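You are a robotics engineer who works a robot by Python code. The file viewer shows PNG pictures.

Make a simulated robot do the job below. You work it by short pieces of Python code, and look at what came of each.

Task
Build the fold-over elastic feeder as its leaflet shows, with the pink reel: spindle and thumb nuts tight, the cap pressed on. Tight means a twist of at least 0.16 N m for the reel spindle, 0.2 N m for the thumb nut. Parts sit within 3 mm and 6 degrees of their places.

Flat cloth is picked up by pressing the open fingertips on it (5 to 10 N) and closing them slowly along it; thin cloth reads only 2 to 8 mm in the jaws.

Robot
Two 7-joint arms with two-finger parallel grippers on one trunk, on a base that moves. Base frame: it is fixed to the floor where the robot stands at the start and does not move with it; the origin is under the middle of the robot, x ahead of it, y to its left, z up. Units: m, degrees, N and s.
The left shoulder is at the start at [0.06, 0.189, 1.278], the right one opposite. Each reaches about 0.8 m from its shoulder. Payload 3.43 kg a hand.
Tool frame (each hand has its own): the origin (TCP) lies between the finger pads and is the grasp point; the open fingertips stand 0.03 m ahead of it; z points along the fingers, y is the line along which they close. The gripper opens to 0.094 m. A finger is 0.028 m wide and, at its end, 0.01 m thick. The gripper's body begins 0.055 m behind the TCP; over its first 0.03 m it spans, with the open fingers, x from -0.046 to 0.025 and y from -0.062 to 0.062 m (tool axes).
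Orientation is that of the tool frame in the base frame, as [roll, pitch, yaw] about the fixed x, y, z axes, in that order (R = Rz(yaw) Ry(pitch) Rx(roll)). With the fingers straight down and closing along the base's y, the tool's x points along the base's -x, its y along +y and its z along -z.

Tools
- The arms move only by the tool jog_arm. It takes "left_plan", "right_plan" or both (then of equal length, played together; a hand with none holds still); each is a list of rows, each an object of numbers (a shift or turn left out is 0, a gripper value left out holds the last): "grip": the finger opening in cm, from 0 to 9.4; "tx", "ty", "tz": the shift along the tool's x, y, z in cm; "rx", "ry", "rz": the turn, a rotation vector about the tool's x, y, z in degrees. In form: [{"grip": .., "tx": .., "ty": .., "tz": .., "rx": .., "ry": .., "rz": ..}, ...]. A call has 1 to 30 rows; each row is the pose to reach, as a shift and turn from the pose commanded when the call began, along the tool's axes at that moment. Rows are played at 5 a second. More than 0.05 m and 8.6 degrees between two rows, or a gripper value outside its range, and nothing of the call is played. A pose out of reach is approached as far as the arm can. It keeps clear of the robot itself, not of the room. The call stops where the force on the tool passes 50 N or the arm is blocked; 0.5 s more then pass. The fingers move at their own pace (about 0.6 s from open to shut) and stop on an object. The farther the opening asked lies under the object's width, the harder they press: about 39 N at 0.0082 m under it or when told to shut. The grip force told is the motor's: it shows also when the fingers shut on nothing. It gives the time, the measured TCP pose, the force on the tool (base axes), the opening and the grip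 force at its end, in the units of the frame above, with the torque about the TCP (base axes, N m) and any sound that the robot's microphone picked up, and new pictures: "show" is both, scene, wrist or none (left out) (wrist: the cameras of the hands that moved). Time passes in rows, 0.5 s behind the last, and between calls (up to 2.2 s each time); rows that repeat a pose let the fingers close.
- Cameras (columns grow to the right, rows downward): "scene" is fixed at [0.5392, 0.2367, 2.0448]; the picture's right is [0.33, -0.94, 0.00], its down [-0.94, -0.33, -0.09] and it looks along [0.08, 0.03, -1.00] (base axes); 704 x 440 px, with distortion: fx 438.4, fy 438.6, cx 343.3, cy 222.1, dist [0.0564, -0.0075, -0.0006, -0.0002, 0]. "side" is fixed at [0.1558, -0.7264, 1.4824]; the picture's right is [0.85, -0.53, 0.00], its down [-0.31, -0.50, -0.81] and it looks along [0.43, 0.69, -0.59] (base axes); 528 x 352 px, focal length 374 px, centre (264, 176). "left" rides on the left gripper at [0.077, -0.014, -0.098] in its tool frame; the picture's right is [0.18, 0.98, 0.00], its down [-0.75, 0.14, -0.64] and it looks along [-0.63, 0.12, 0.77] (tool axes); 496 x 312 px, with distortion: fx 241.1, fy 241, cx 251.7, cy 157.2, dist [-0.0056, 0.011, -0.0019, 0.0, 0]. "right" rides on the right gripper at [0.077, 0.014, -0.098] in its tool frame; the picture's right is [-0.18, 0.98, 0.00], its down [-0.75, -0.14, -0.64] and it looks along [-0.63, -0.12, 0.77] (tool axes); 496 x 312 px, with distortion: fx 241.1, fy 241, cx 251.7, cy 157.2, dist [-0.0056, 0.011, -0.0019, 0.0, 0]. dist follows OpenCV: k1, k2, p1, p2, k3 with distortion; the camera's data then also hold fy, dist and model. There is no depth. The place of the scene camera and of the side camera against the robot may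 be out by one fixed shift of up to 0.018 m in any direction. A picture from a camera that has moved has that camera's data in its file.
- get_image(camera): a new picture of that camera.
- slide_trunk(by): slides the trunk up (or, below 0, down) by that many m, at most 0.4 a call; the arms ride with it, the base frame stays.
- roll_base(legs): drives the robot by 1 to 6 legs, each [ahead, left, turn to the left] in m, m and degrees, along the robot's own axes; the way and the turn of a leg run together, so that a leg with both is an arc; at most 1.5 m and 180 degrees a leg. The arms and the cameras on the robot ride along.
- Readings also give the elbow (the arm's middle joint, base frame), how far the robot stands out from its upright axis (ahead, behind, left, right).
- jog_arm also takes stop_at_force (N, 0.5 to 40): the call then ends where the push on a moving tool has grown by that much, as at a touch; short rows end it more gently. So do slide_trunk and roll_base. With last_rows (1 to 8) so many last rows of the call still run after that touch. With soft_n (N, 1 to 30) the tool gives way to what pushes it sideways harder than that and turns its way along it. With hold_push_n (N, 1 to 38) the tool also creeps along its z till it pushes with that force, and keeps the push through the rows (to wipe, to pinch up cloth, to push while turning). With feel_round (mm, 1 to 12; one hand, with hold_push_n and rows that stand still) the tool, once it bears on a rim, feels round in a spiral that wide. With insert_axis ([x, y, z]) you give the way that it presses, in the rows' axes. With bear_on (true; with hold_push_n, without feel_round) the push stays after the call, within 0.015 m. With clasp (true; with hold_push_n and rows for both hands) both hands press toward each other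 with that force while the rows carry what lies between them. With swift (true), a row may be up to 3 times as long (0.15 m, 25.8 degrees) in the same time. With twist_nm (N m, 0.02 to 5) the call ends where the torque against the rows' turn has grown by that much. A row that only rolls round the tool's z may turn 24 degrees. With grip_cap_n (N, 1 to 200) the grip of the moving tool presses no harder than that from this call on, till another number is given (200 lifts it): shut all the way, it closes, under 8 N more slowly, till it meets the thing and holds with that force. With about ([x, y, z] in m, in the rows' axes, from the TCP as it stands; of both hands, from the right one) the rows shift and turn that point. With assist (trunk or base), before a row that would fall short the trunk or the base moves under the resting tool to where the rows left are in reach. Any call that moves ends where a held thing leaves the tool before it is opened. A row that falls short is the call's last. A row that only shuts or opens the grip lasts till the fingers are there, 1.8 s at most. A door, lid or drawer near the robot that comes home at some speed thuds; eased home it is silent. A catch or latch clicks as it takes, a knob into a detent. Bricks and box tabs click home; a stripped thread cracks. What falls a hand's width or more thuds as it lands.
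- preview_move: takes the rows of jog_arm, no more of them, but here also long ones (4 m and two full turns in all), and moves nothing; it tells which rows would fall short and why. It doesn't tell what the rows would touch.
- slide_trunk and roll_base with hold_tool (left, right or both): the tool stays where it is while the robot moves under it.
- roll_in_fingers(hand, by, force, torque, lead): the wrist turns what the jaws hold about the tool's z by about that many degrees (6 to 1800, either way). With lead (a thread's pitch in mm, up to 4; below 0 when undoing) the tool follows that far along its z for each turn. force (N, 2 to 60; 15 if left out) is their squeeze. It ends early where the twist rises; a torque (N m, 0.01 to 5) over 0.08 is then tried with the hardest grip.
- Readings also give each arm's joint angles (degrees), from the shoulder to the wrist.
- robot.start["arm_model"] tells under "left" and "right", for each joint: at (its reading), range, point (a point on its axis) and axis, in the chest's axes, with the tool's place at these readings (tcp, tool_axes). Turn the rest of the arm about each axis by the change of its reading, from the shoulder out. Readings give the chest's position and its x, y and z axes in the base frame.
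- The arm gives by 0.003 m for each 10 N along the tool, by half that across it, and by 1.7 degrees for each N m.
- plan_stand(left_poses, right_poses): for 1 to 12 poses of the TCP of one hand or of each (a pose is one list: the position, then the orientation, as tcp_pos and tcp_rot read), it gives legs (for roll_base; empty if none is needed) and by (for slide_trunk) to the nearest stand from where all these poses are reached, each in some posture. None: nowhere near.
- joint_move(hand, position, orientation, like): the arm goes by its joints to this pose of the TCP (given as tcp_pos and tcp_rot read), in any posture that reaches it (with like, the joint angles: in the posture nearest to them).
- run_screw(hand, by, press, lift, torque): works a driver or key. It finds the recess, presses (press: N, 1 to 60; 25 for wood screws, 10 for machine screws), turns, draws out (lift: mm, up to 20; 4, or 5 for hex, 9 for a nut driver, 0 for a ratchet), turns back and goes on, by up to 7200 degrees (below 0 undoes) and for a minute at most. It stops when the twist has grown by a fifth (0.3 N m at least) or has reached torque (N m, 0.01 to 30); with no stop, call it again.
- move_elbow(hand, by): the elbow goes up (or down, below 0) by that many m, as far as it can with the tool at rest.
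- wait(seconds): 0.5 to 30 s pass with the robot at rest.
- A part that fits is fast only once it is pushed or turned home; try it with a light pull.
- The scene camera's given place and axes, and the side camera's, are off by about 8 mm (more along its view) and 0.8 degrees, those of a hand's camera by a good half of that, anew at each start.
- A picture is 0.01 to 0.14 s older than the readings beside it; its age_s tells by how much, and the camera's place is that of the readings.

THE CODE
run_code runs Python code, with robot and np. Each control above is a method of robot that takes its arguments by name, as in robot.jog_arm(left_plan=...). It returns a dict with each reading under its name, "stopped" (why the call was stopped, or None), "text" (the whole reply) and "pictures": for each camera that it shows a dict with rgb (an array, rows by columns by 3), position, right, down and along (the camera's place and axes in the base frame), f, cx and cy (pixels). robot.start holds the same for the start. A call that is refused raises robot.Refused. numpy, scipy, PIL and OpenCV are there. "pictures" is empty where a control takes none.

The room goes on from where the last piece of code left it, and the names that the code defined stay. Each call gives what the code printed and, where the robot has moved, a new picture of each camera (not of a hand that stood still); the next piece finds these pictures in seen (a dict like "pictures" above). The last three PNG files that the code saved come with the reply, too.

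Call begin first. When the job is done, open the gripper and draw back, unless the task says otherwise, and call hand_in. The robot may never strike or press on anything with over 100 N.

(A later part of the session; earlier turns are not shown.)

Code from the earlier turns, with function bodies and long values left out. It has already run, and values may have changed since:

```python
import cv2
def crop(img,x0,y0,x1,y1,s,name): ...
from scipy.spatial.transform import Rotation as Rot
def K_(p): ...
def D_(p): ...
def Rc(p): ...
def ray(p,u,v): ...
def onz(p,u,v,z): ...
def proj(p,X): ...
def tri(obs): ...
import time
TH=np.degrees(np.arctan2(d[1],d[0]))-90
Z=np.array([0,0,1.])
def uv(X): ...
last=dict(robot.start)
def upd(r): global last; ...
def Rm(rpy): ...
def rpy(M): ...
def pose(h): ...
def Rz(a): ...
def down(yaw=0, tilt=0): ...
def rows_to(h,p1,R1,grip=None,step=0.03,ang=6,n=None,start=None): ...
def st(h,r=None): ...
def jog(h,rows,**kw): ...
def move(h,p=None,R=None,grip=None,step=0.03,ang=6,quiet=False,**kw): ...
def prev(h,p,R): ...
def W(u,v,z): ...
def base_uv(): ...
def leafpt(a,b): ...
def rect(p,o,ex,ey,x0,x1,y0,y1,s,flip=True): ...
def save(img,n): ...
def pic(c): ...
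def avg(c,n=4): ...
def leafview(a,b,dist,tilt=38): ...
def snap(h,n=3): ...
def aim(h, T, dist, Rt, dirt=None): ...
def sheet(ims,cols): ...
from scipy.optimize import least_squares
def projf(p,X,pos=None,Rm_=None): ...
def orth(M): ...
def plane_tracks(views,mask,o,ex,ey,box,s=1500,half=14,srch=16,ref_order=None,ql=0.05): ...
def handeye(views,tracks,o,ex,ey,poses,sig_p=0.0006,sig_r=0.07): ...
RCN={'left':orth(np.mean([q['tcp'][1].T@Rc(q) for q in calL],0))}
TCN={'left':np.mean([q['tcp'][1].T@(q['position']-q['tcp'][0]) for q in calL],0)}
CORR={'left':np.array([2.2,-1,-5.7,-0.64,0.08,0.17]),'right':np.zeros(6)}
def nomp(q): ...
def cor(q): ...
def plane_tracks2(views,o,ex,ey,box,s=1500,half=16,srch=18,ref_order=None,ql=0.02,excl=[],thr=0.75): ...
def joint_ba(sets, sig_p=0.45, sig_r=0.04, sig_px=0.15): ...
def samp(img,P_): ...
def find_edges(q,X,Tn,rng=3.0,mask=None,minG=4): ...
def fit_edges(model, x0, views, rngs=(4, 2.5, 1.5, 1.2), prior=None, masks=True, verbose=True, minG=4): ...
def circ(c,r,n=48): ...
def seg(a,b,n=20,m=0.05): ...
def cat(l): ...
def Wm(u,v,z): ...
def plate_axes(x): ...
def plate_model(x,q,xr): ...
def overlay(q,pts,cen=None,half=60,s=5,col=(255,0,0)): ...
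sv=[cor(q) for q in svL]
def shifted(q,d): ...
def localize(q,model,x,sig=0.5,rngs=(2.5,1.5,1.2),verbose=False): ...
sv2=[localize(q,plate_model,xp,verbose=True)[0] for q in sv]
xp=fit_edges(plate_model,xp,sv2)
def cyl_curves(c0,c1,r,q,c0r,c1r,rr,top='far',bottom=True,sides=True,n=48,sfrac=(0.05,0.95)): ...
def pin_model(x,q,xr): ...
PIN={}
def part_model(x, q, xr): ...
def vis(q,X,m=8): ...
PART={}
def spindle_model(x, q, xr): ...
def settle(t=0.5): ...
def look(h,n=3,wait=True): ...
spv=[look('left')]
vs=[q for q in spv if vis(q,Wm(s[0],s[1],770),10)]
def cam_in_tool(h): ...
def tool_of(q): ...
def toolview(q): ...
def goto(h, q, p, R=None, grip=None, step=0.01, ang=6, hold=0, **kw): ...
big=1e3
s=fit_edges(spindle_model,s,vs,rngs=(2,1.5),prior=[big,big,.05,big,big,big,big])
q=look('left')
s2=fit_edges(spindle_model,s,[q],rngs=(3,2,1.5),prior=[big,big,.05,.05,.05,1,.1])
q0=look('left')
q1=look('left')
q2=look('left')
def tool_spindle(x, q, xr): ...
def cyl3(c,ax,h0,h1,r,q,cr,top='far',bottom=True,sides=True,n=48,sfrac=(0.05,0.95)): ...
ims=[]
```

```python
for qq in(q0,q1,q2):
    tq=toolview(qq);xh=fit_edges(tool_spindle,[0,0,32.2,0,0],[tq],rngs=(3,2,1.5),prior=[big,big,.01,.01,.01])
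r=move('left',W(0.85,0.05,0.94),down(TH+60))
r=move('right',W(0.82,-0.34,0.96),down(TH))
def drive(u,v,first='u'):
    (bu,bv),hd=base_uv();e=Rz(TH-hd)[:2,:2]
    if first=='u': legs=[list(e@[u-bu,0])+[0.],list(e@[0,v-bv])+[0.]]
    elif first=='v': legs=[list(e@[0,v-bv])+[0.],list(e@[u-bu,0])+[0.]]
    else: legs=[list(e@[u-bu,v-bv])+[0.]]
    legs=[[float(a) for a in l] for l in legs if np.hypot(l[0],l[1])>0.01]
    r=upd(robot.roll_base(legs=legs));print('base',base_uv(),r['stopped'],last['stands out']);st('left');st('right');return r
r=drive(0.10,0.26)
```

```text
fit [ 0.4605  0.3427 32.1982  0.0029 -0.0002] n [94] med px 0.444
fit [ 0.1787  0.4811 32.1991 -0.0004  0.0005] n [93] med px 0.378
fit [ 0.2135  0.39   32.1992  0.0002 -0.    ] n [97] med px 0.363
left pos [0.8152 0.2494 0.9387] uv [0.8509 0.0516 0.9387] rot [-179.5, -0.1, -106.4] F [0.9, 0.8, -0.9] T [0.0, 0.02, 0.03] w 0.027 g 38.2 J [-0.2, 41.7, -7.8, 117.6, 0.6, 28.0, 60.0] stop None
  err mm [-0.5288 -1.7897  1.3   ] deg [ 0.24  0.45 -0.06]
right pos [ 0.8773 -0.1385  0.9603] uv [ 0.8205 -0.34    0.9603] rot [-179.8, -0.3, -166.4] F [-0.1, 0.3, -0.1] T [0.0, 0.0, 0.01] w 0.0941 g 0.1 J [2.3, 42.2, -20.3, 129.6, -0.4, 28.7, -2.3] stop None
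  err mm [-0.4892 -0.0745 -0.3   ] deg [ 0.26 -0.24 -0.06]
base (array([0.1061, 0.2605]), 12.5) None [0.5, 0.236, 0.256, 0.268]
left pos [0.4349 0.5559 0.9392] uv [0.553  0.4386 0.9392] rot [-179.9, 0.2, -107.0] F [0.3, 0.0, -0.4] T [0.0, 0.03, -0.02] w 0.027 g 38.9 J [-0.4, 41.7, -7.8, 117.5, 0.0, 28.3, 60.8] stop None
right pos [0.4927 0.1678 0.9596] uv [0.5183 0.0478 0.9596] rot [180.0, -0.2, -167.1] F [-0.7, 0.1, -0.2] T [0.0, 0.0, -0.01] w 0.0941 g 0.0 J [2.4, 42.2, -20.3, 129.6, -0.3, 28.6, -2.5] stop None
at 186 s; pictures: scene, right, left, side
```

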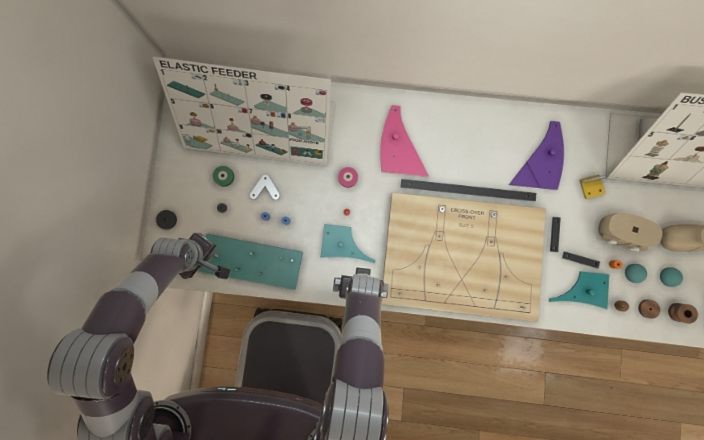

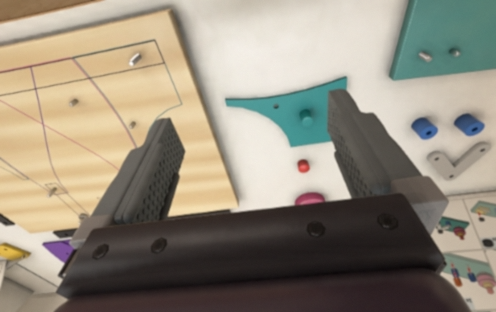

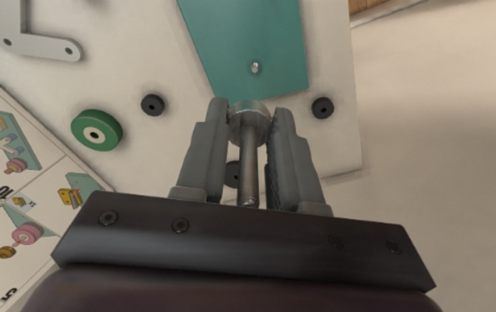

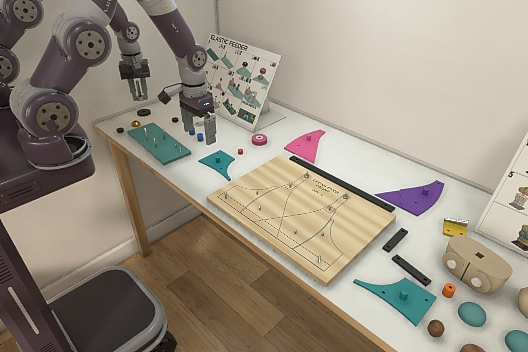

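```python
BODY={'left':[(0,312),(50,255),(88,186),(396,218),(440,285),(445,312)],'right':[(55,312),(55,290),(88,226),(405,190),(450,262),(480,312)]}
def mkmask(q,w=None,held=None):
    h=q['hand'];w=last[h+'_gripper_width'] if w is None else w
    m=np.full((312,496),255,np.uint8);tq=toolview(q)
    cv2.fillPoly(m,[np.array(BODY[h])],0)
    def hull(P_):
        cv2.fillConvexPoly(m,cv2.convexHull(projf(tq,np.array(P_)).astype(np.int32)),0)
    for sg in(1,-1):
        hull([(x,sg*(w/2+y),z) for x,ys,z in [(a*0.010,(-.001,0.008),0.030) for a in(1,-1)]+[(a*0.014,(-.001,0.011),0.012) for a in(1,-1)] for y in ys])
        hull([(x,sg*(w/2+y),z) for x,ys,z in [(a*0.014,(-.001,0.017),0.013) for a in(1,-1)]+[(a*0.016,(-.001,0.024),-0.055) for a in(1,-1)] for y in ys])
    if held is not None:
        for P_ in held: hull(P_)
    m[:2]=0;m[:,:2]=0;m[:,-2:]=0
    return cv2.erode(m,np.ones((7,7),np.uint8))
def cylpts(x,y,z0,z1,r): return np.vstack([circ(np.array([x,y,z])/1000,r/1000,16)[0] for z in(z0,z1)])
HELD={'left':[cylpts(0.3,0.3,32,20,14.5),cylpts(0,0,20,-36,5)],'right':None}
def look(h,n=3,wait=True):
    if wait: settle()
    q=cor(snap(h,n));q['w']=last[h+'_gripper_width'];q['mask']=mkmask(q,held=HELD[h]);return q
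XP0=xp.copy()
def platept(x,a,b,h=0):
    eu,ev=plate_axes(x);return Wm(x[0],x[1],x[5])+(a*eu+b*ev+h*Z)/1000
def fit_plate(views,x0=None,rngs=(7,4,2.5,1.5,1.2),pr=(big,big,big,.01,.01,.01)):
    return fit_edges(plate_model,xp if x0 is None else x0,views,rngs=rngs,prior=list(pr))
pv=[look('left')]
for u,v,z,yaw in [(0.54,0.42,0.87,10),(0.56,0.42,0.86,90),(0.58,0.43,0.86,140)]:
    r=move('left',W(u,v,z),down(TH+yaw),ang=8);pv.append(look('left'))
xp=fit_plate(pv);print(xp-XP0)
x=fit_plate(pv,pr=(big,)*6)
stud0=uv(platept(xp,-0.1,97.6,10.1))*1000;print(stud0)
stud=fit_edges(pin_model,list(stud0)+[3.8],pv,rngs=(2,1.5,1.2))
save(sheet([np.where(q['mask'][...,None]>0,q['rgb'],q['rgb']//2+np.array([60,0,0],np.uint8)) for q in pv],2),'a.png')
save(sheet([overlay(q,pin_model(stud,q,stud)[0][::2],half=20,s=8) for q in pv],4),'b.png')
```

```text
left pos [0.4272 0.5356 0.8712] uv [0.5407 0.4207 0.8712] rot [179.8, -0.1, -156.8] F [-0.1, -0.8, -1.1] T [-0.01, 0.01, -0.02] w 0.027 g 39.1 J [-3.6, 48.8, -2.3, 115.9, -0.5, 17.6, 14.7] stop None
  err mm [-0.5369 -0.8491 -1.2   ] deg [-0.14 -0.17  0.34]
left pos [0.446  0.5381 0.8594] uv [0.5596 0.4187 0.8594] rot [-179.8, 0.1, -76.2] F [0.3, 0.5, -0.4] T [-0.01, -0.01, -0.01] w 0.027 g 39.0 J [-3.4, 51.3, -0.6, 109.8, -0.2, 19.3, 94.9] stop None
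  err mm [0.1073 1.3333 0.6   ] deg [-0.14  0.17 -0.26]
left pos [0.4641 0.5535 0.8586] uv [0.5808 0.4295 0.8586] rot [179.6, -0.4, -26.4] F [1.5, 0.2, -0.9] T [-0.01, -0.02, 0.01] w 0.027 g 39.3 J [-1.4, 53.0, -0.8, 104.6, 1.4, 23.0, 141.2] stop None
  err mm [-0.8897  0.3377  1.4   ] deg [ 0.54  0.18 -0.06]
fit [544.2309 355.9908  -4.4095 278.9539 109.3208 774.6784] n [32, 35, 16, 22] med px 0.285
[-0.226   1.0987  0.125  -0.      0.0016 -0.0003]
fit [546.0021 380.1757  -4.306  231.6848 110.2765 773.8472] n [35, 36, 19, 22] med px 0.197
[551.6352 453.3096 784.7784]
fit [551.4616 453.9586 780.3684   3.2273] n [28, 23, 0, 0] med px 0.117
at 195 s; pictures: scene, left, side, a.png, b.png
```

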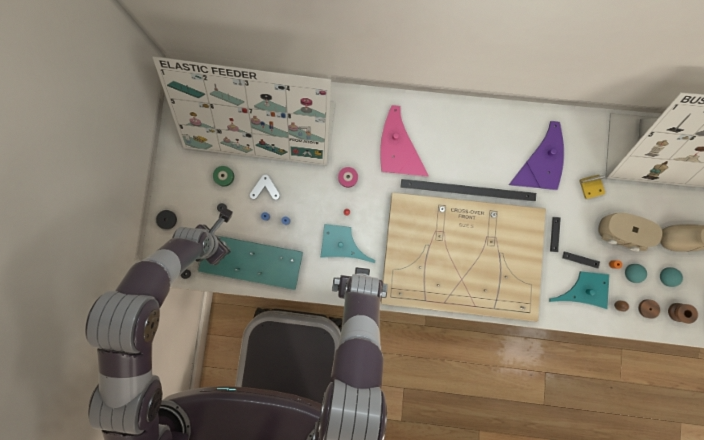

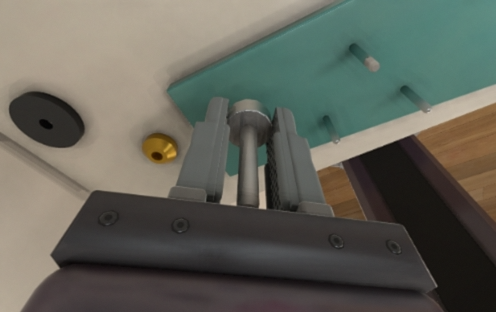

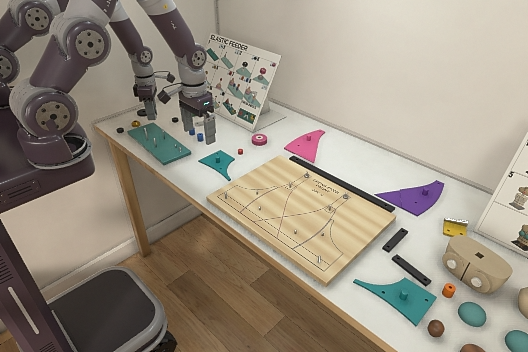

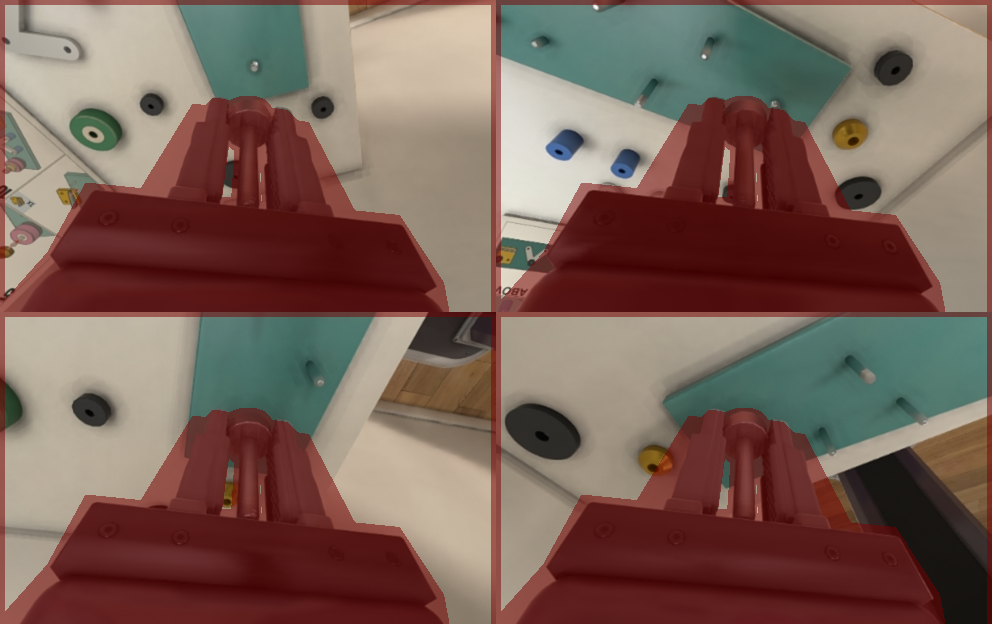

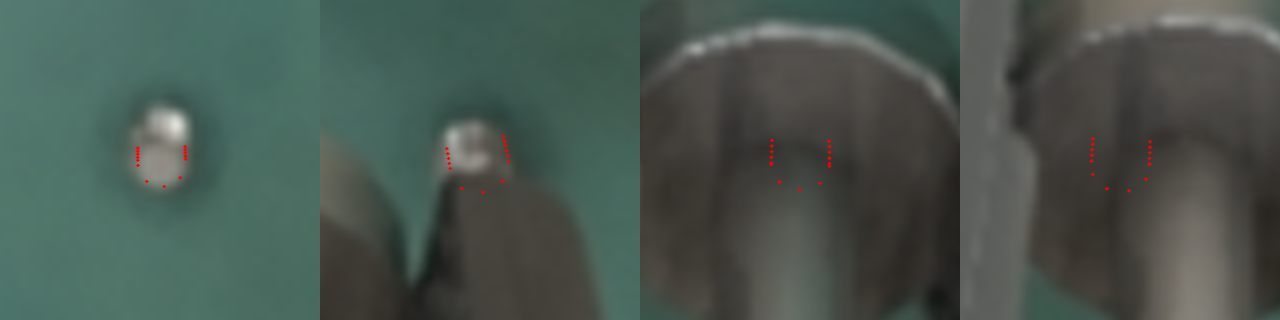

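```python
for q in sv: q['mask']=mkmask(q,w=0.094)
MP={'plate':fit_edges(plate_model,[544.46,354.9,-4.53,279.6,109.8,774],sv2,rngs=(2,1.5,1.2),prior=[big]*5+[.01])}
for n in('disc','nut1','nut2','blue1','blue2','green'): MP[n]=PART[n][:5].copy()
ACTIVE=['plate','disc','nut1','nut2','blue1','blue2','green']
MODELS={'plate':plate_model}
def map_model(x,q,xr,names=None):
    return cat([MODELS.get(n,part_model)(MP[n],q,MP[n]) for n in (names or ACTIVE)])
def moved(q,d,piv=None):
    # shift (mm) and turn (deg about z, through the plate's middle) of the camera
    piv=Wm(544,355,774);Ry=Rz(d[3]);o=dict(q);o['position']=piv+Ry@(q['position']-piv)+np.array(d[:3])/1000
    o['right'],o['down'],o['along']=(Ry@Rc(q)).T;return o
DRIFT=np.zeros(4)
def loc(q,sig=(0.6,0.6,0.4,0.08),rngs=(3,2,1.3),verbose=True,names=None):
    d=DRIFT.copy();sig=np.array(sig)
    for rng in rngs:
        qq=moved(q,d);X,Tn=map_model(None,qq,None,names);e,n,ok,g=find_edges(qq,X,Tn,rng,q['mask'])
        s=least_squares(lambda d:np.concatenate([np.sum((projf(moved(q,d),X)-e)*n,1)[ok]/0.4,(d-DRIFT)/sig*2]),d,loss='cauchy' if rng<2.5 else 'soft_l1');d=s.x
    if verbose:print('loc',d,'n',ok.sum(),'med px',round(np.median(abs(s.fun))*.4,3))
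    o=moved(q,d);o['d']=d;return o
for it in range(2):
    sv2=[loc(q,verbose=it==1) for q in sv]
    MP['plate']=fit_edges(plate_model,MP['plate'],sv2,rngs=(1.5,1.2),prior=[big]*5+[.01])
    for n in ACTIVE[1:]:
        MP[n]=fit_edges(part_model,MP[n],[q for q in sv2 if vis(q,Wm(*MP[n][[0,1,3]]))],rngs=(1.5,1.2),verbose=it==1)
xp=MP['plate'];eu,ev=plate_axes(xp)
for n in PIN:
    x0=PIN[n].copy()
    if n=='p5':x0[3]=3
    PIN[n]=fit_edges(pin_model,x0,sv2,rngs=(1.5,1.2),verbose=False,prior=[big,big,big,.01 if n=='p5' else big])
    d=Wm(*PIN[n][:3])-Wm(xp[0],xp[1],xp[5]);print(n,np.array([d@eu,d@ev,d[2]])*1000,PIN[n])
pv2=[loc(q,sig=(3,3,.4,.3)) for q in pv]
```

```text
fit [544.4514 354.8857  -4.5429 279.8344 109.7924 774.0033] n [76, 60, 61, 44, 61, 87, 42, 65, 41, 40] med px 0.09
fit [544.4664 354.8955  -4.5362 279.8632 109.8006 774.005 ] n [76, 59, 61, 46, 59, 87, 41, 62, 39, 41] med px 0.091
loc [ 0.1428 -0.1122  0.2179  0.0136] n 342 med px 0.089
loc [ 0.1386 -0.8762 -0.4662  0.0279] n 371 med px 0.087
loc [ 0.2138  0.0734 -0.01    0.0223] n 261 med px 0.089
loc [-0.1687  0.7049 -0.1299  0.0343] n 182 med px 0.085
loc [-0.0711  0.3699 -0.0184  0.0075] n 226 med px 0.076
loc [-0.0454 -0.0593  0.3513  0.0138] n 378 med px 0.089
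loc [ 0.0172 -0.338  -0.2857 -0.0334] n 297 med px 0.077
loc [ 0.2393  0.4659 -0.0853 -0.0242] n 150 med px 0.071
loc [-0.6518  0.9573 -0.2945 -0.0082] n 117 med px 0.078
loc [-0.0797  0.6685 -0.3665 -0.0192] n 313 med px 0.074
fit [544.4748 354.8893  -4.5324 279.8787 109.7917 774.0066] n [76, 59, 61, 46, 59, 87, 41, 62, 39, 41] med px 0.093
fit [637.4011 610.6953 760.3536 769.1642  27.6197] n [52, 54, 34, 68, 68] med px 0.068
fit [490.2364 533.4233 764.7483 774.2296  13.052 ] n [40, 68, 68, 68, 47] med px 0.104
fit [689.1071 457.6567 763.5021 772.9356  13.1239] n [68, 68, 47, 66, 39, 68, 68] med px 0.084
fit [677.7914 329.2011 759.0191 783.2632  11.2007] n [68, 68, 68, 68, 52, 68, 68] med px 0.072
fit [671.9187 269.5311 759.2247 783.1677  11.2314] n [68, 68, 68, 68] med px 0.073
fit [781.3481 464.8335 761.0665 777.4571  28.9958] n [51, 68, 68] med px 0.052
stud [-0.1236 97.669  10.5622] [552.0697 452.2626 784.5688   3.6965]
p1 [23.9674 -4.0533 39.9486] [568.047  348.9547 813.9553   2.7264]
p2 [-26.6941  28.1727  33.7363] [520.0905 385.0833 807.7429   2.7403]
p3 [-26.2297 -35.788   34.1771] [515.4991 321.2859 808.1837   2.893 ]
p4 [ 25.7231 -83.6754   6.56  ] [563.5052 269.4428 780.5667   2.8428]
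p5 [  25.7203 -115.7357   17.3151] [560.9688 237.483  791.3217   2.9845]
loc [ 0.8422  0.5074 -0.1424  0.0457] n 244 med px 0.074
loc [ 0.4958 -0.8226 -0.6336  0.0491] n 300 med px 0.09
loc [ 0.5194 -0.4395 -1.0898  0.1251] n 105 med px 0.114
loc [-0.5509  0.4433 -0.6683  0.0975] n 89 med px 0.063
at 195 s; pictures: none, as the robot has not moved
```

```python
DRIFT=np.array([0.35,-0.1,-0.5,0.06])
STUD=np.array([552.1,452.4])
def align(h,target,R,off,n=3,tol=0.3,step=0.01):
    # bring the held point off (mm, tool frame) to target (m, map frame)
    for i in range(n+1):
        q=loc(look(h));p0,R0=tool_of(q);e=target-(p0+R0@np.array(off)/1000);er=Rot.from_matrix(R@R0.T).as_rotvec(degrees=True)
        print('  off by (uv mm)',uv(e)*1000,'deg',er)
        if (np.linalg.norm(e[:2])*1000<tol and abs(e[2])<0.001 and np.linalg.norm(er)<0.4) or i==n:break
        r=goto(h,q,target-R@np.array(off)/1000,R,step=step,hold=1)
    return q
r=move('left',Wm(STUD[0],STUD[1],835),down(TH+145))
q=align('left',Wm(STUD[0],STUD[1],788.5),down(TH+145),[0.3,0.3,32.2]);st('left')
save(overlay(q,map_model(None,q,None)[0][::2],cen=(248,120),half=(248,120),s=3),'a.png')
```

```text
left pos [0.4305 0.5687 0.8342] uv [0.5517 0.4521 0.8342] rot [179.7, 0.1, -21.6] F [0.5, 0.3, -1.3] T [0.0, 0.0, 0.02] w 0.027 g 39.6 J [1.6, 52.9, 2.5, 108.9, 0.5, 15.7, 143.8] stop None
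  err mm [0.3415 0.3833 0.8   ] deg [ 0.24 -0.2   0.14]
loc [0.2534 0.288  0.4065 0.1662] n 57 med px 0.075
  off by (uv mm) [  0.4002   0.4468 -14.4501] deg [ 0.1702 -0.2035 -0.061 ]
loc [ 0.4154  0.9232 -0.0485  0.1525] n 50 med px 0.099
  off by (uv mm) [-0.8585 -0.4249 -0.0649] deg [-0.3154  0.2253 -0.1388]
loc [ 0.3879  0.6804 -0.4356  0.1422] n 51 med px 0.081
  off by (uv mm) [ 0.5892 -0.166   0.317 ] deg [-0.1383 -0.274  -0.1202]
loc [1.4075 0.3079 0.2394 0.1488] n 50 med px 0.069
  off by (uv mm) [ 0.1011 -0.1099 -0.2788] deg [0.1559 0.1579 0.3993]
left pos [0.4293 0.5685 0.8207] uv [0.5505 0.4522 0.8207] rot [179.9, -0.2, -22.0] F [-0.2, 0.1, -0.4] T [0.0, -0.01, 0.01] w 0.027 g 38.9 J [1.7, 54.8, 3.3, 107.7, 1.0, 13.9, 142.8] stop None
at 200 s; pictures: scene, left, side, a.png
```

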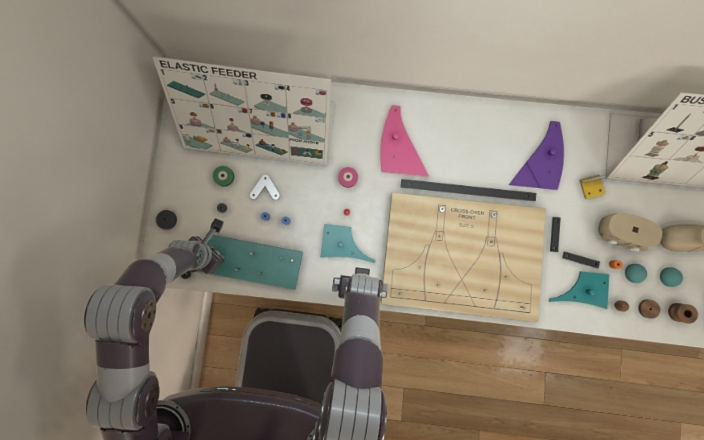

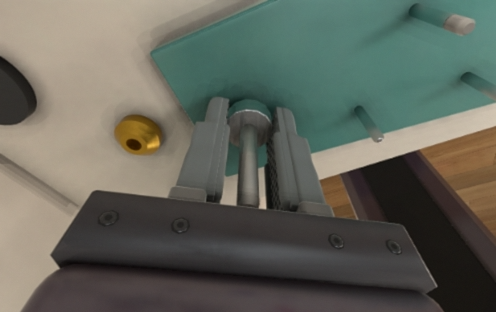

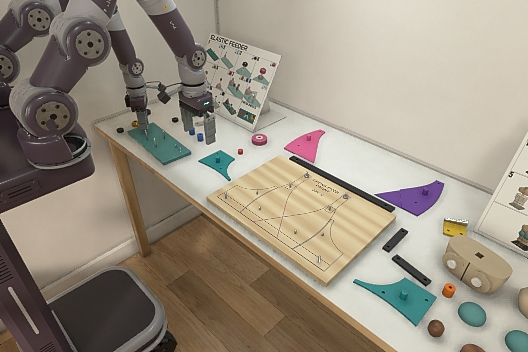

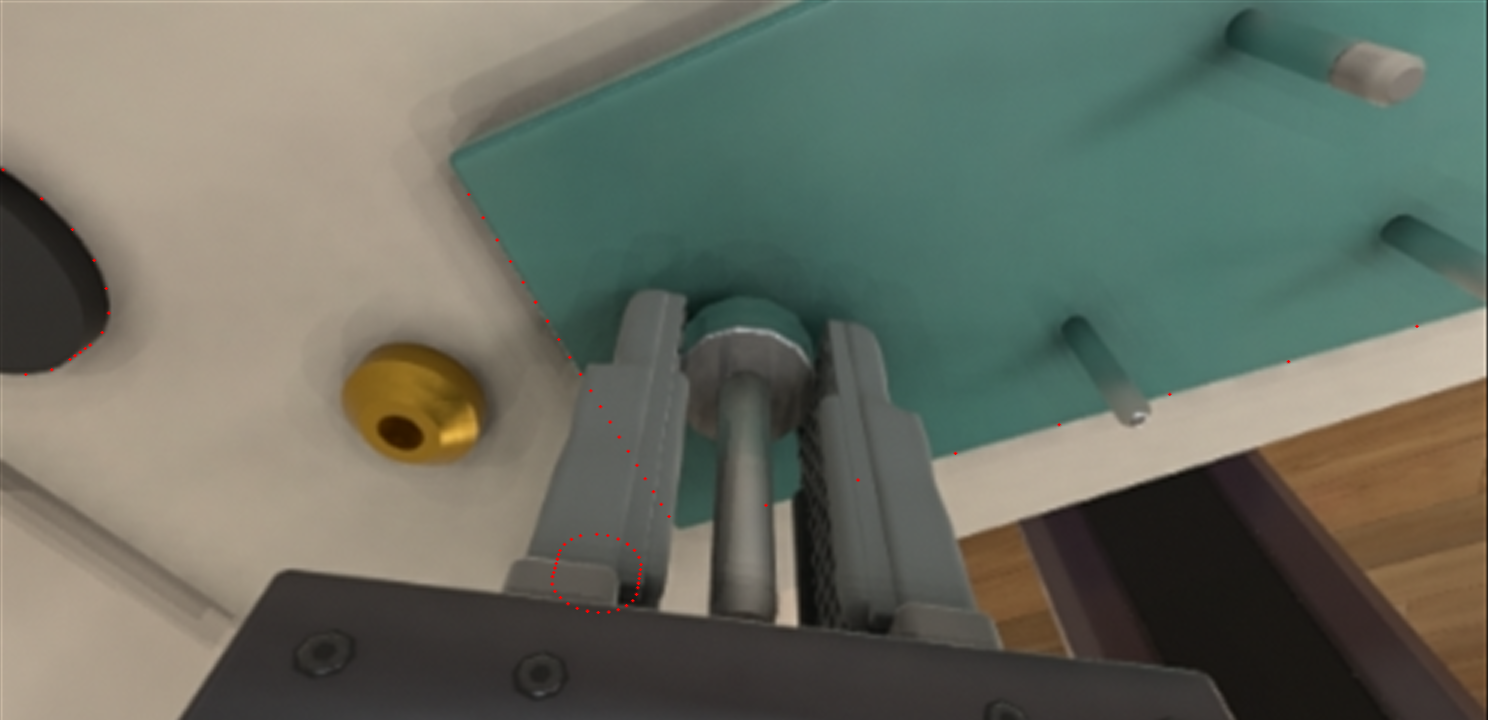

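```python
def lower(h,mm,f=3,step=1.0,**kw):
    n=int(np.ceil(mm/step));assert n<=30
    r=jog(h,[dict(tz=0.1*mm*i/n) for i in range(1,n+1)],stop_at_force=f,**kw);return r
def where(h,off,names=None):
    q=loc(look(h),names=names);p0,R0=tool_of(q);print('  held point at',uv(p0+R0@np.array(off)/1000)*1000,'lean',R0[:2,2]*57.3,'F',last[h+'_wrist_force'],'T',last[h+'_torque']);return q
r=lower('left',15);st('left');q=where('left',[0.3,0.3,32.2])
```

```text
STOPPED stopped in row 8 (left hand): the force on the tool changed by as much as was asked; the commanded pose now lies on the row's line, as far along as the tool got
left pos [0.4297 0.5697 0.8156] uv [0.5511 0.4533 0.8156] rot [179.9, -0.2, -22.0] F [-0.1, 0.3, -0.3] T [-0.01, -0.04, 0.01] w 0.027 g 39.4 J [1.8, 55.5, 3.6, 107.3, 1.1, 13.3, 142.7] stop stopped in row 8 (left hand): the force on the tool changed by as much as was asked; the commanded pose now lies on the row's line, as far along as the tool got
loc [ 0.2731 -0.1776 -0.4642  0.1406] n 49 med px 0.081
  held point at [551.4282 452.8408 783.1872] lean [ 0.1795 -0.1911] F [0.9, -0.2, -0.7] T [0.0, 0.01, 0.04]
at 202 s; pictures: scene, left, side
```

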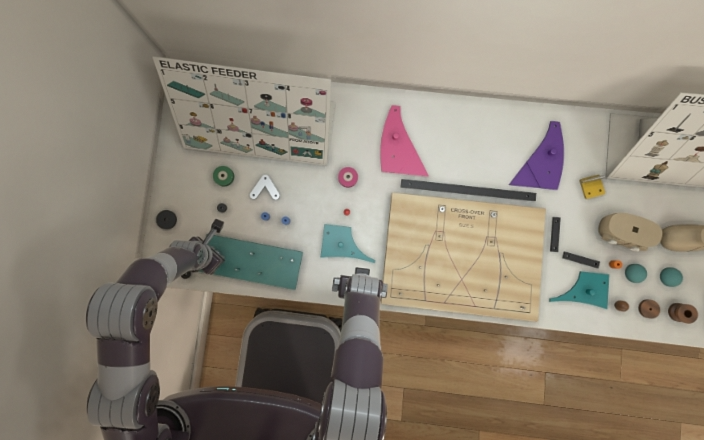

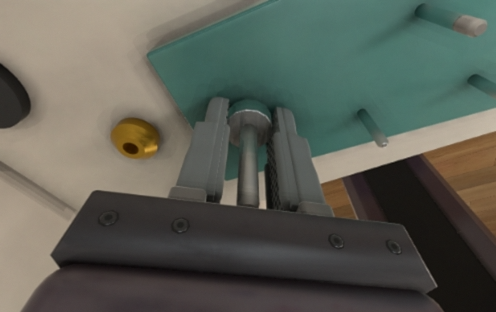

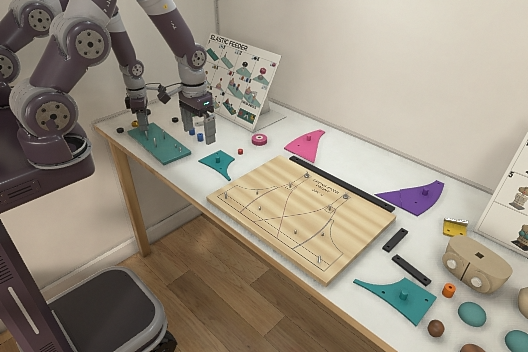

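```python
p0,R0=tool_of(q);Rg=down(TH+145)
r=goto('left',q,Wm(STUD[0],STUD[1],783.3)-Rg@np.array([0.3,0.3,32.2])/1000,Rg,hold=1);st('left')
r=jog('left',[dict(tz=0)]*6,hold_push_n=5);st('left');q=where('left',[0.3,0.3,32.2])
r=jog('left',[dict(rz=7.5*i) for i in range(1,21)],hold_push_n=5,twist_nm=0.15);print(r['text']);q=where('left',[0.3,0.3,32.2])
```

```text
left pos [0.431  0.5692 0.8162] uv [0.5523 0.4525 0.8162] rot [179.8, -0.2, -21.5] F [0.4, 0.3, -0.4] T [0.04, 0.03, 0.02] w 0.027 g 38.7 J [1.8, 55.7, 3.5, 107.0, 1.1, 13.6, 143.2] stop None
left pos [0.4307 0.5689 0.8129] uv [0.5519 0.4523 0.8129] rot [179.8, -0.2, -21.5] F [-0.1, -2.4, 3.7] T [0.0, 0.03, 0.02] w 0.027 g 39.1 J [1.8, 56.1, 3.7, 106.7, 1.2, 13.4, 143.0] stop None
loc [0.6542 0.147  0.3846 0.2692] n 46 med px 0.107
  held point at [552.2892 452.1791 781.1714] lean [ 0.1342 -0.2518] F [-0.4, -2.5, 4.5] T [-0.02, 0.04, 0.0]
t: 209.2
left_tcp_pos: [0.4311, 0.5703, 0.8124]
left_tcp_rot: [-180.0, 0.1, -171.8]
left_wrist_force: [-0.6, -2.7, 4.4]
left_torque: [-0.01, 0.02, 0.03]
left_gripper_width: 0.027
left_grasp_force: 38.9
left_joint angles: [1.6, 54.3, 7.4, 104.3, 0.1, 13.9, -6.0]
left_elbow: [0.3348, 0.5451, 1.2731]
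right_tcp_pos: [0.4926, 0.1683, 0.9598]
right_tcp_rot: [-179.9, -0.2, -167.1]
right_wrist_force: [0.2, 0.2, -1.9]
right_torque: [0.03, 0.05, -0.01]
right_gripper_width: 0.0941
right_grasp_force: 0.2
right_joint angles: [2.4, 42.2, -20.3, 129.6, -0.3, 28.6, -2.5]
right_elbow: [0.3333, 0.1428, 1.3896]
left joints allow a turn about the tool's z of: [170.0, -180.0]
trunk travel left (down, up): [-0.707, 0.283]
robot x, y, heading: [0.0422, 0.2781, 12.5]
stands out: [0.493, 0.236, 0.256, 0.267]
chest position: [0.0408, 0.2773, 1.134]
chest axes: [[0.9761, 0.2174, -0.0017], [-0.2174, 0.9761, 0.0005], [0.0018, -0.0002, 1.0]]
loc [ 0.3959 -0.6395 -0.4759 -0.0033] n 195 med px 0.152
  held point at [552.4121 452.9562 779.8779] lean [-0.0089 -0.0059] F [1.1, -2.3, 4.9] T [0.01, 0.01, 0.01]
at 210 s; pictures: scene, left, side
```

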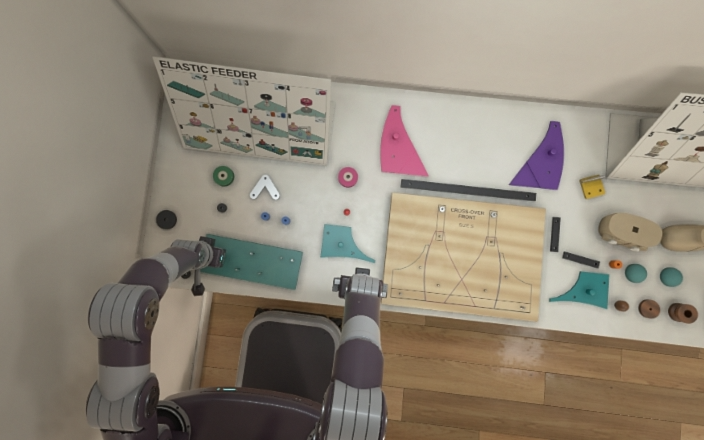

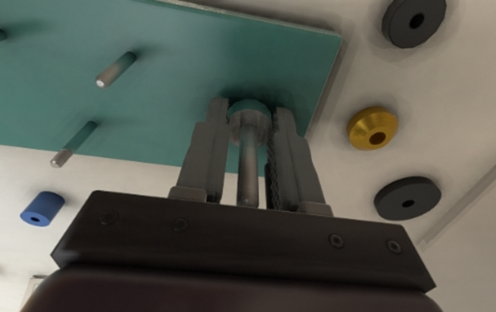

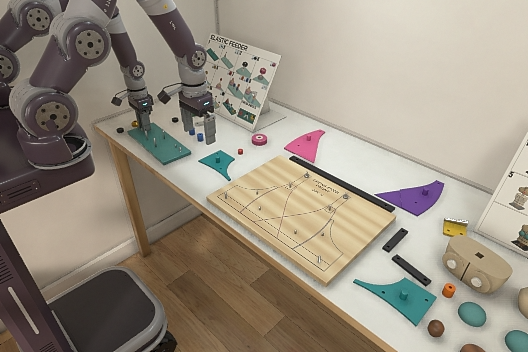

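```python
r=jog('left',[dict(rz=7.5*i) for i in range(1,21)],hold_push_n=5,twist_nm=0.15);st('left');q=where('left',[0.3,0.3,32.2])
tq=toolview(q);xh=fit_edges(tool_spindle,[0,0,32.2,0,0],[dict(tq,mask=None)],rngs=(3,2,1.5),prior=[big,big,.01,.01,.01])
save(overlay(tq,tool_spindle(xh,tq,xh)[0][::2],half=60,s=6),'a.png')
```

```text
left pos [0.4301 0.569  0.8125] uv [0.5514 0.4525 0.8125] rot [179.9, 0.1, 38.7] F [-1.6, -2.8, 5.4] T [-0.01, -0.05, 0.03] w 0.027 g 38.9 J [1.7, 52.6, 10.9, 102.1, 0.5, 14.3, -156.0] stop None
loc [-1.7151  0.1324 -1.415   0.0717] n 90 med px 0.136
  held point at [550.6061 452.4124 778.6903] lean [-0.0359 -0.1305] F [-1.2, -2.6, 5.7] T [-0.06, -0.03, 0.03]
fit [ 0.5955  0.3211 32.2007 -0.0009 -0.0001] n [98] med px 0.334
at 215 s; pictures: scene, left, side, a.png
```

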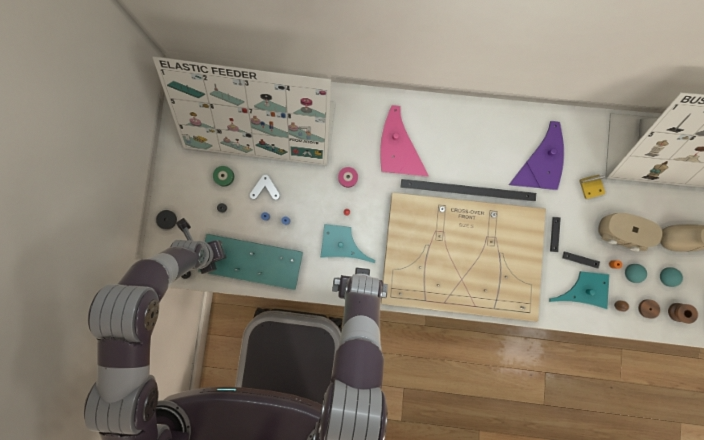

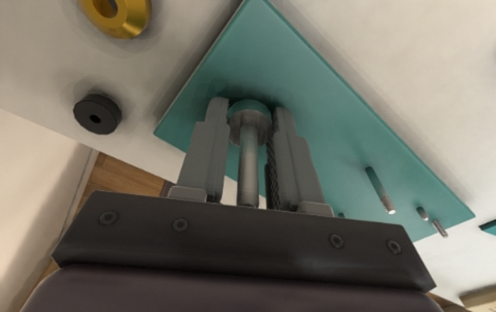

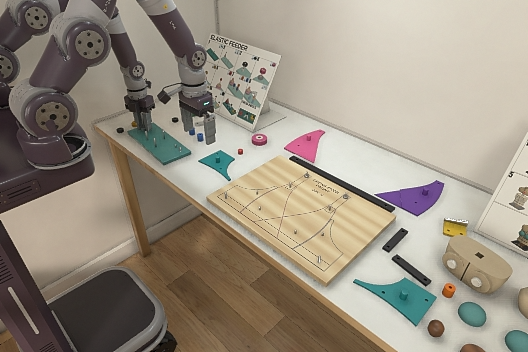

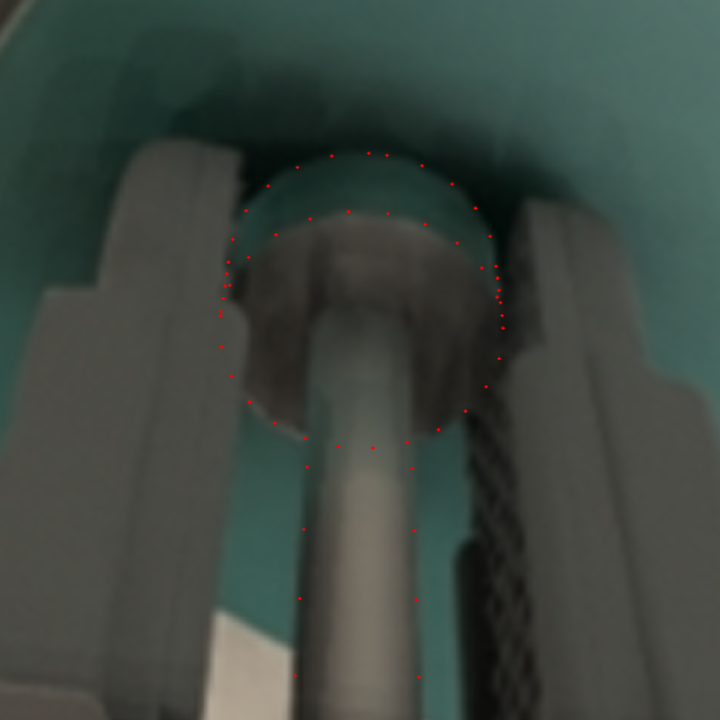

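```python
def ov(q,names=None,s=3): return overlay(q,map_model(None,q,None,names)[0],cen=(248,120),half=(248,120),s=s)
save(ov(q),'a.png')
for i in range(4):
    r=jog('left',[dict(tz=-0.07)]*4);st('left')
    if last['left_wrist_force'][2]<-2:break
q=where('left',[0.3,0.3,32.2])
```

```text
left pos [0.4301 0.5691 0.8125] uv [0.5514 0.4526 0.8125] rot [179.9, 0.1, 38.6] F [-0.4, -2.5, 2.6] T [-0.05, -0.03, 0.01] w 0.027 g 38.9 J [1.7, 52.5, 10.9, 102.2, 0.7, 14.3, -156.2] stop None
left pos [0.4301 0.5691 0.8125] uv [0.5514 0.4526 0.8125] rot [179.9, 0.1, 38.6] F [-1.3, -3.8, 2.3] T [-0.06, -0.11, 0.01] w 0.027 g 38.7 J [1.7, 52.5, 10.9, 102.2, 0.7, 14.3, -156.3] stop None
left pos [0.4301 0.5691 0.8125] uv [0.5514 0.4526 0.8125] rot [179.9, 0.1, 38.6] F [2.2, -1.8, -0.7] T [0.0, -0.05, -0.03] w 0.027 g 39.2 J [1.7, 52.4, 11.0, 102.4, 0.7, 14.1, -156.3] stop None
left pos [0.4301 0.5691 0.8125] uv [0.5514 0.4526 0.8125] rot [179.9, 0.1, 38.6] F [2.0, -1.9, -2.6] T [-0.03, -0.05, 0.0] w 0.027 g 38.8 J [1.7, 52.3, 11.0, 102.4, 0.8, 14.1, -156.4] stop None
loc [-1.6142  0.0538 -1.3364  0.071 ] n 90 med px 0.12
  held point at [550.6541 452.3247 778.7839] lean [-0.0201 -0.1584] F [1.4, -2.9, -2.6] T [-0.08, -0.06, 0.03]
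at 219 s; pictures: scene, side, a.png
```

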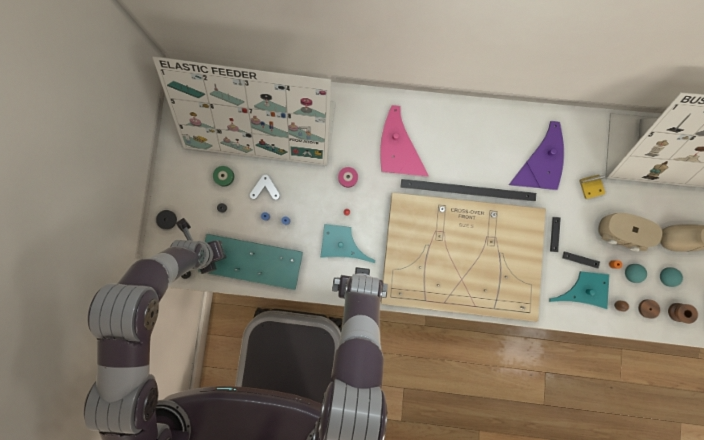

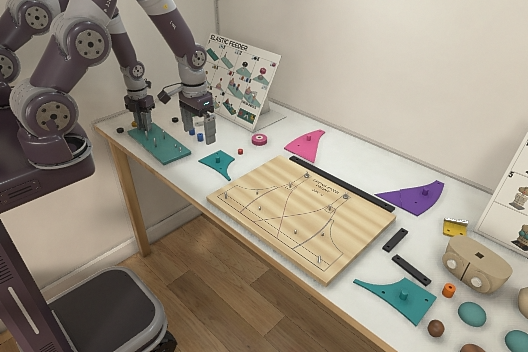

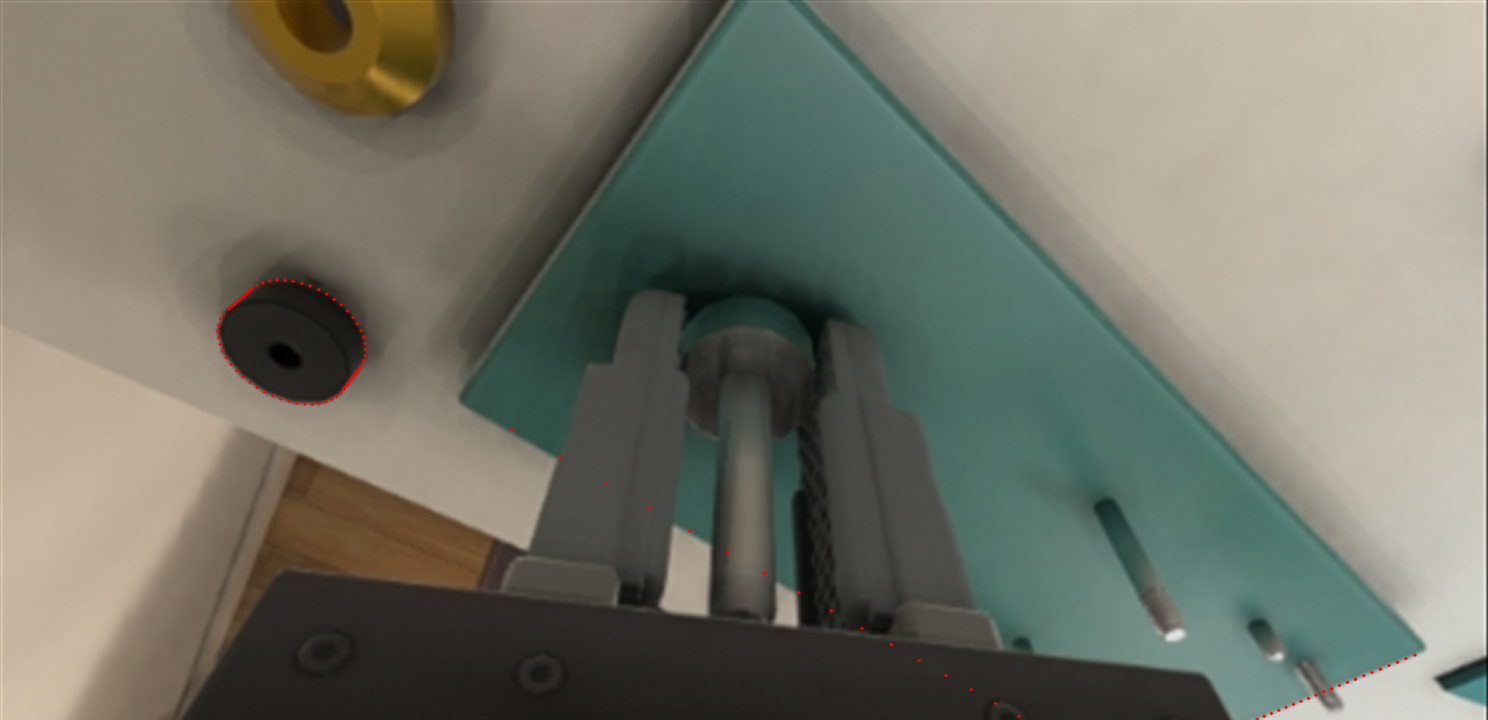

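```python
def yaw_of(h):
    R0=pose(h)[1];a=np.degrees(np.arctan2(-R0[1,0],-R0[0,0]))-TH;return (a+180)%360-180
def spin(h,deg,per=20,**kw):
    r=None
    while abs(deg)>1e-6:
        d=float(np.clip(deg,-min(170,30*per),min(170,30*per)));n=int(np.ceil(abs(d)/per))
        r=jog(h,[dict(rz=d*i/n) for i in range(1,n+1)],**kw);deg-=d
        if r['stopped']:break
    return r
def grip(h,g,n=3,**kw): return jog(h,[dict(grip=g)]*n,**kw)
def stroke(h,c,zmin,wopen,y0=145,y1=-150,cap=12,tw=0.09,per=6,push=2):
    grip(h,wopen);z=max(pose(h)[0][2],zmin)
    spin(h,yaw_of(h)-y0,per=20)
    move(h,np.array([c[0],c[1],z]),down(TH+y0),quiet=True)
    grip(h,0,4,grip_cap_n=cap);st(h)
    r=spin(h,y0-y1,per=per,hold_push_n=push,twist_nm=tw);st(h);return r
r=jog('left',[dict(tz=0.08)]*3)
cS=Wm(STUD[0]-0.3,STUD[1],0)
t0=time.time()
for i in range(2):
    r=stroke('left',cS,0.808,3.8)
    if r['stopped']:break
print(time.time()-t0)
```

```text
left pos [0.4301 0.5698 0.8122] uv [0.5515 0.4533 0.8122] rot [-179.9, -0.1, -21.1] F [-0.4, 0.0, 1.1] T [0.0, 0.01, 0.02] w 0.0289 g 9.2 J [1.6, 49.4, 16.5, 99.2, 0.0, 14.5, 144.7] stop None
left pos [0.4315 0.5709 0.811 ] uv [0.5532 0.454  0.811 ] rot [179.8, -0.4, 43.6] F [3.0, 0.7, 1.7] T [0.02, 0.01, 0.06] w 0.0272 g 10.6 J [1.7, 47.2, 21.5, 95.8, 0.1, 14.9, -150.9] stop None
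left pos [0.4324 0.5697 0.8117] uv [0.5538 0.4526 0.8117] rot [-179.9, -0.1, -21.7] F [-3.0, -0.5, 3.3] T [-0.03, 0.05, -0.01] w 0.028 g 11.2 J [1.5, 45.6, 24.5, 93.5, -0.1, 16.1, 144.3] stop None
left pos [0.4317 0.5698 0.8094] uv [0.5531 0.4529 0.8094] rot [-179.9, 0.0, 43.2] F [-1.0, 3.1, -0.5] T [0.04, -0.01, 0.03] w 0.0274 g 10.7 J [1.5, 44.6, 27.0, 91.6, -0.6, 16.7, -150.2] stop None
28.573244333267212
at 257 s; pictures: scene, left, side
```

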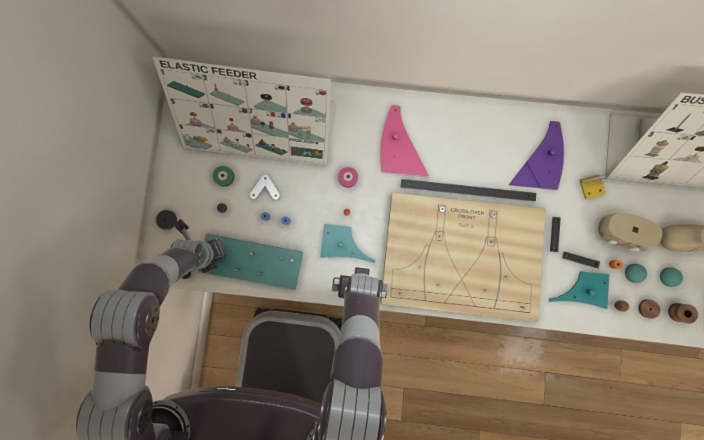

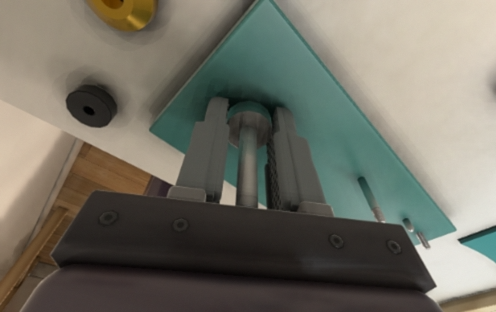

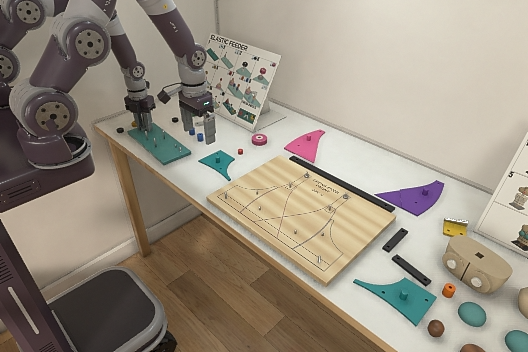

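```python
grip('left',3.8)
hp=platept(xp,-25,-115);print(uv(hp))
prev('right',hp+0.1*Z,down(TH+90));
r=move('right',W(0.53,0.12,0.93),down(TH+45),grip=0)
r=move('right',hp+0.10*Z,down(TH+90));q=loc(look('right'))
r=goto('right',q,hp+0.038*Z,down(TH+90));st('right')
r=lower('right',12,f=3);st('right')
r=jog('right',[dict(tz=0)]*10,hold_push_n=15,bear_on=True);st('right')
```

```text
[0.5105 0.2422 0.774 ]
every row is in reach
right pos [0.4852 0.2395 0.9316] uv [0.5278 0.1193 0.9316] rot [-179.8, -0.3, -121.7] F [-0.3, -0.1, -1.1] T [-0.04, -0.01, -0.02] w 0.0001 g 28.7 J [-8.9, 46.5, -17.3, 125.5, -0.7, 25.4, -36.3] stop None
  err mm [ 1.9763  1.2473 -1.6   ] deg [0.36 0.01 0.24]
right pos [0.4385 0.3569 0.8744] uv [0.5099 0.2443 0.8744] rot [-179.7, 0.1, -76.2] F [-0.7, 0.7, 0.4] T [-0.01, 0.01, 0.0] w 0.0001 g 28.8 J [-27.5, 55.2, -13.7, 118.2, -0.2, 19.9, -63.6] stop None
  err mm [ 1.0696 -1.8985 -0.3934] deg [-0.17  0.27 -0.26]
loc [-0.0493 -0.4484 -0.8964  0.0618] n 150 med px 0.142
right pos [0.4392 0.3555 0.8127] uv [0.5102 0.2428 0.8127] rot [179.7, 0.0, -76.3] F [0.6, 0.6, 0.0] T [-0.01, -0.01, -0.01] w 0.0001 g 28.4 J [-27.1, 63.7, -10.5, 113.0, 0.5, 14.0, -64.6] stop None
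STOPPED stopped in row 8 (right hand): the force on the tool changed by as much as was asked; the commanded pose now lies on the row's line, as far along as the tool got
right pos [0.4399 0.3544 0.8064] uv [0.5106 0.2416 0.8064] rot [179.7, 0.0, -76.3] F [0.9, -0.8, -0.2] T [0.0, 0.0, 0.03] w 0.0001 g 28.6 J [-27.0, 64.6, -10.2, 112.3, 0.5, 13.5, -64.7] stop stopped in row 8 (right hand): the force on the tool changed by as much as was asked; the commanded pose now lies on the row's line, as far along as the tool got
right pos [0.4399 0.3544 0.8062] uv [0.5106 0.2416 0.8062] rot [179.8, 0.0, -76.3] F [-1.9, -2.3, 15.6] T [-0.02, 0.0, 0.0] w 0.0001 g 28.1 J [-27.0, 64.7, -10.1, 111.9, 0.3, 13.6, -64.4] stop None
at 269 s; pictures: scene, right, left, side
```

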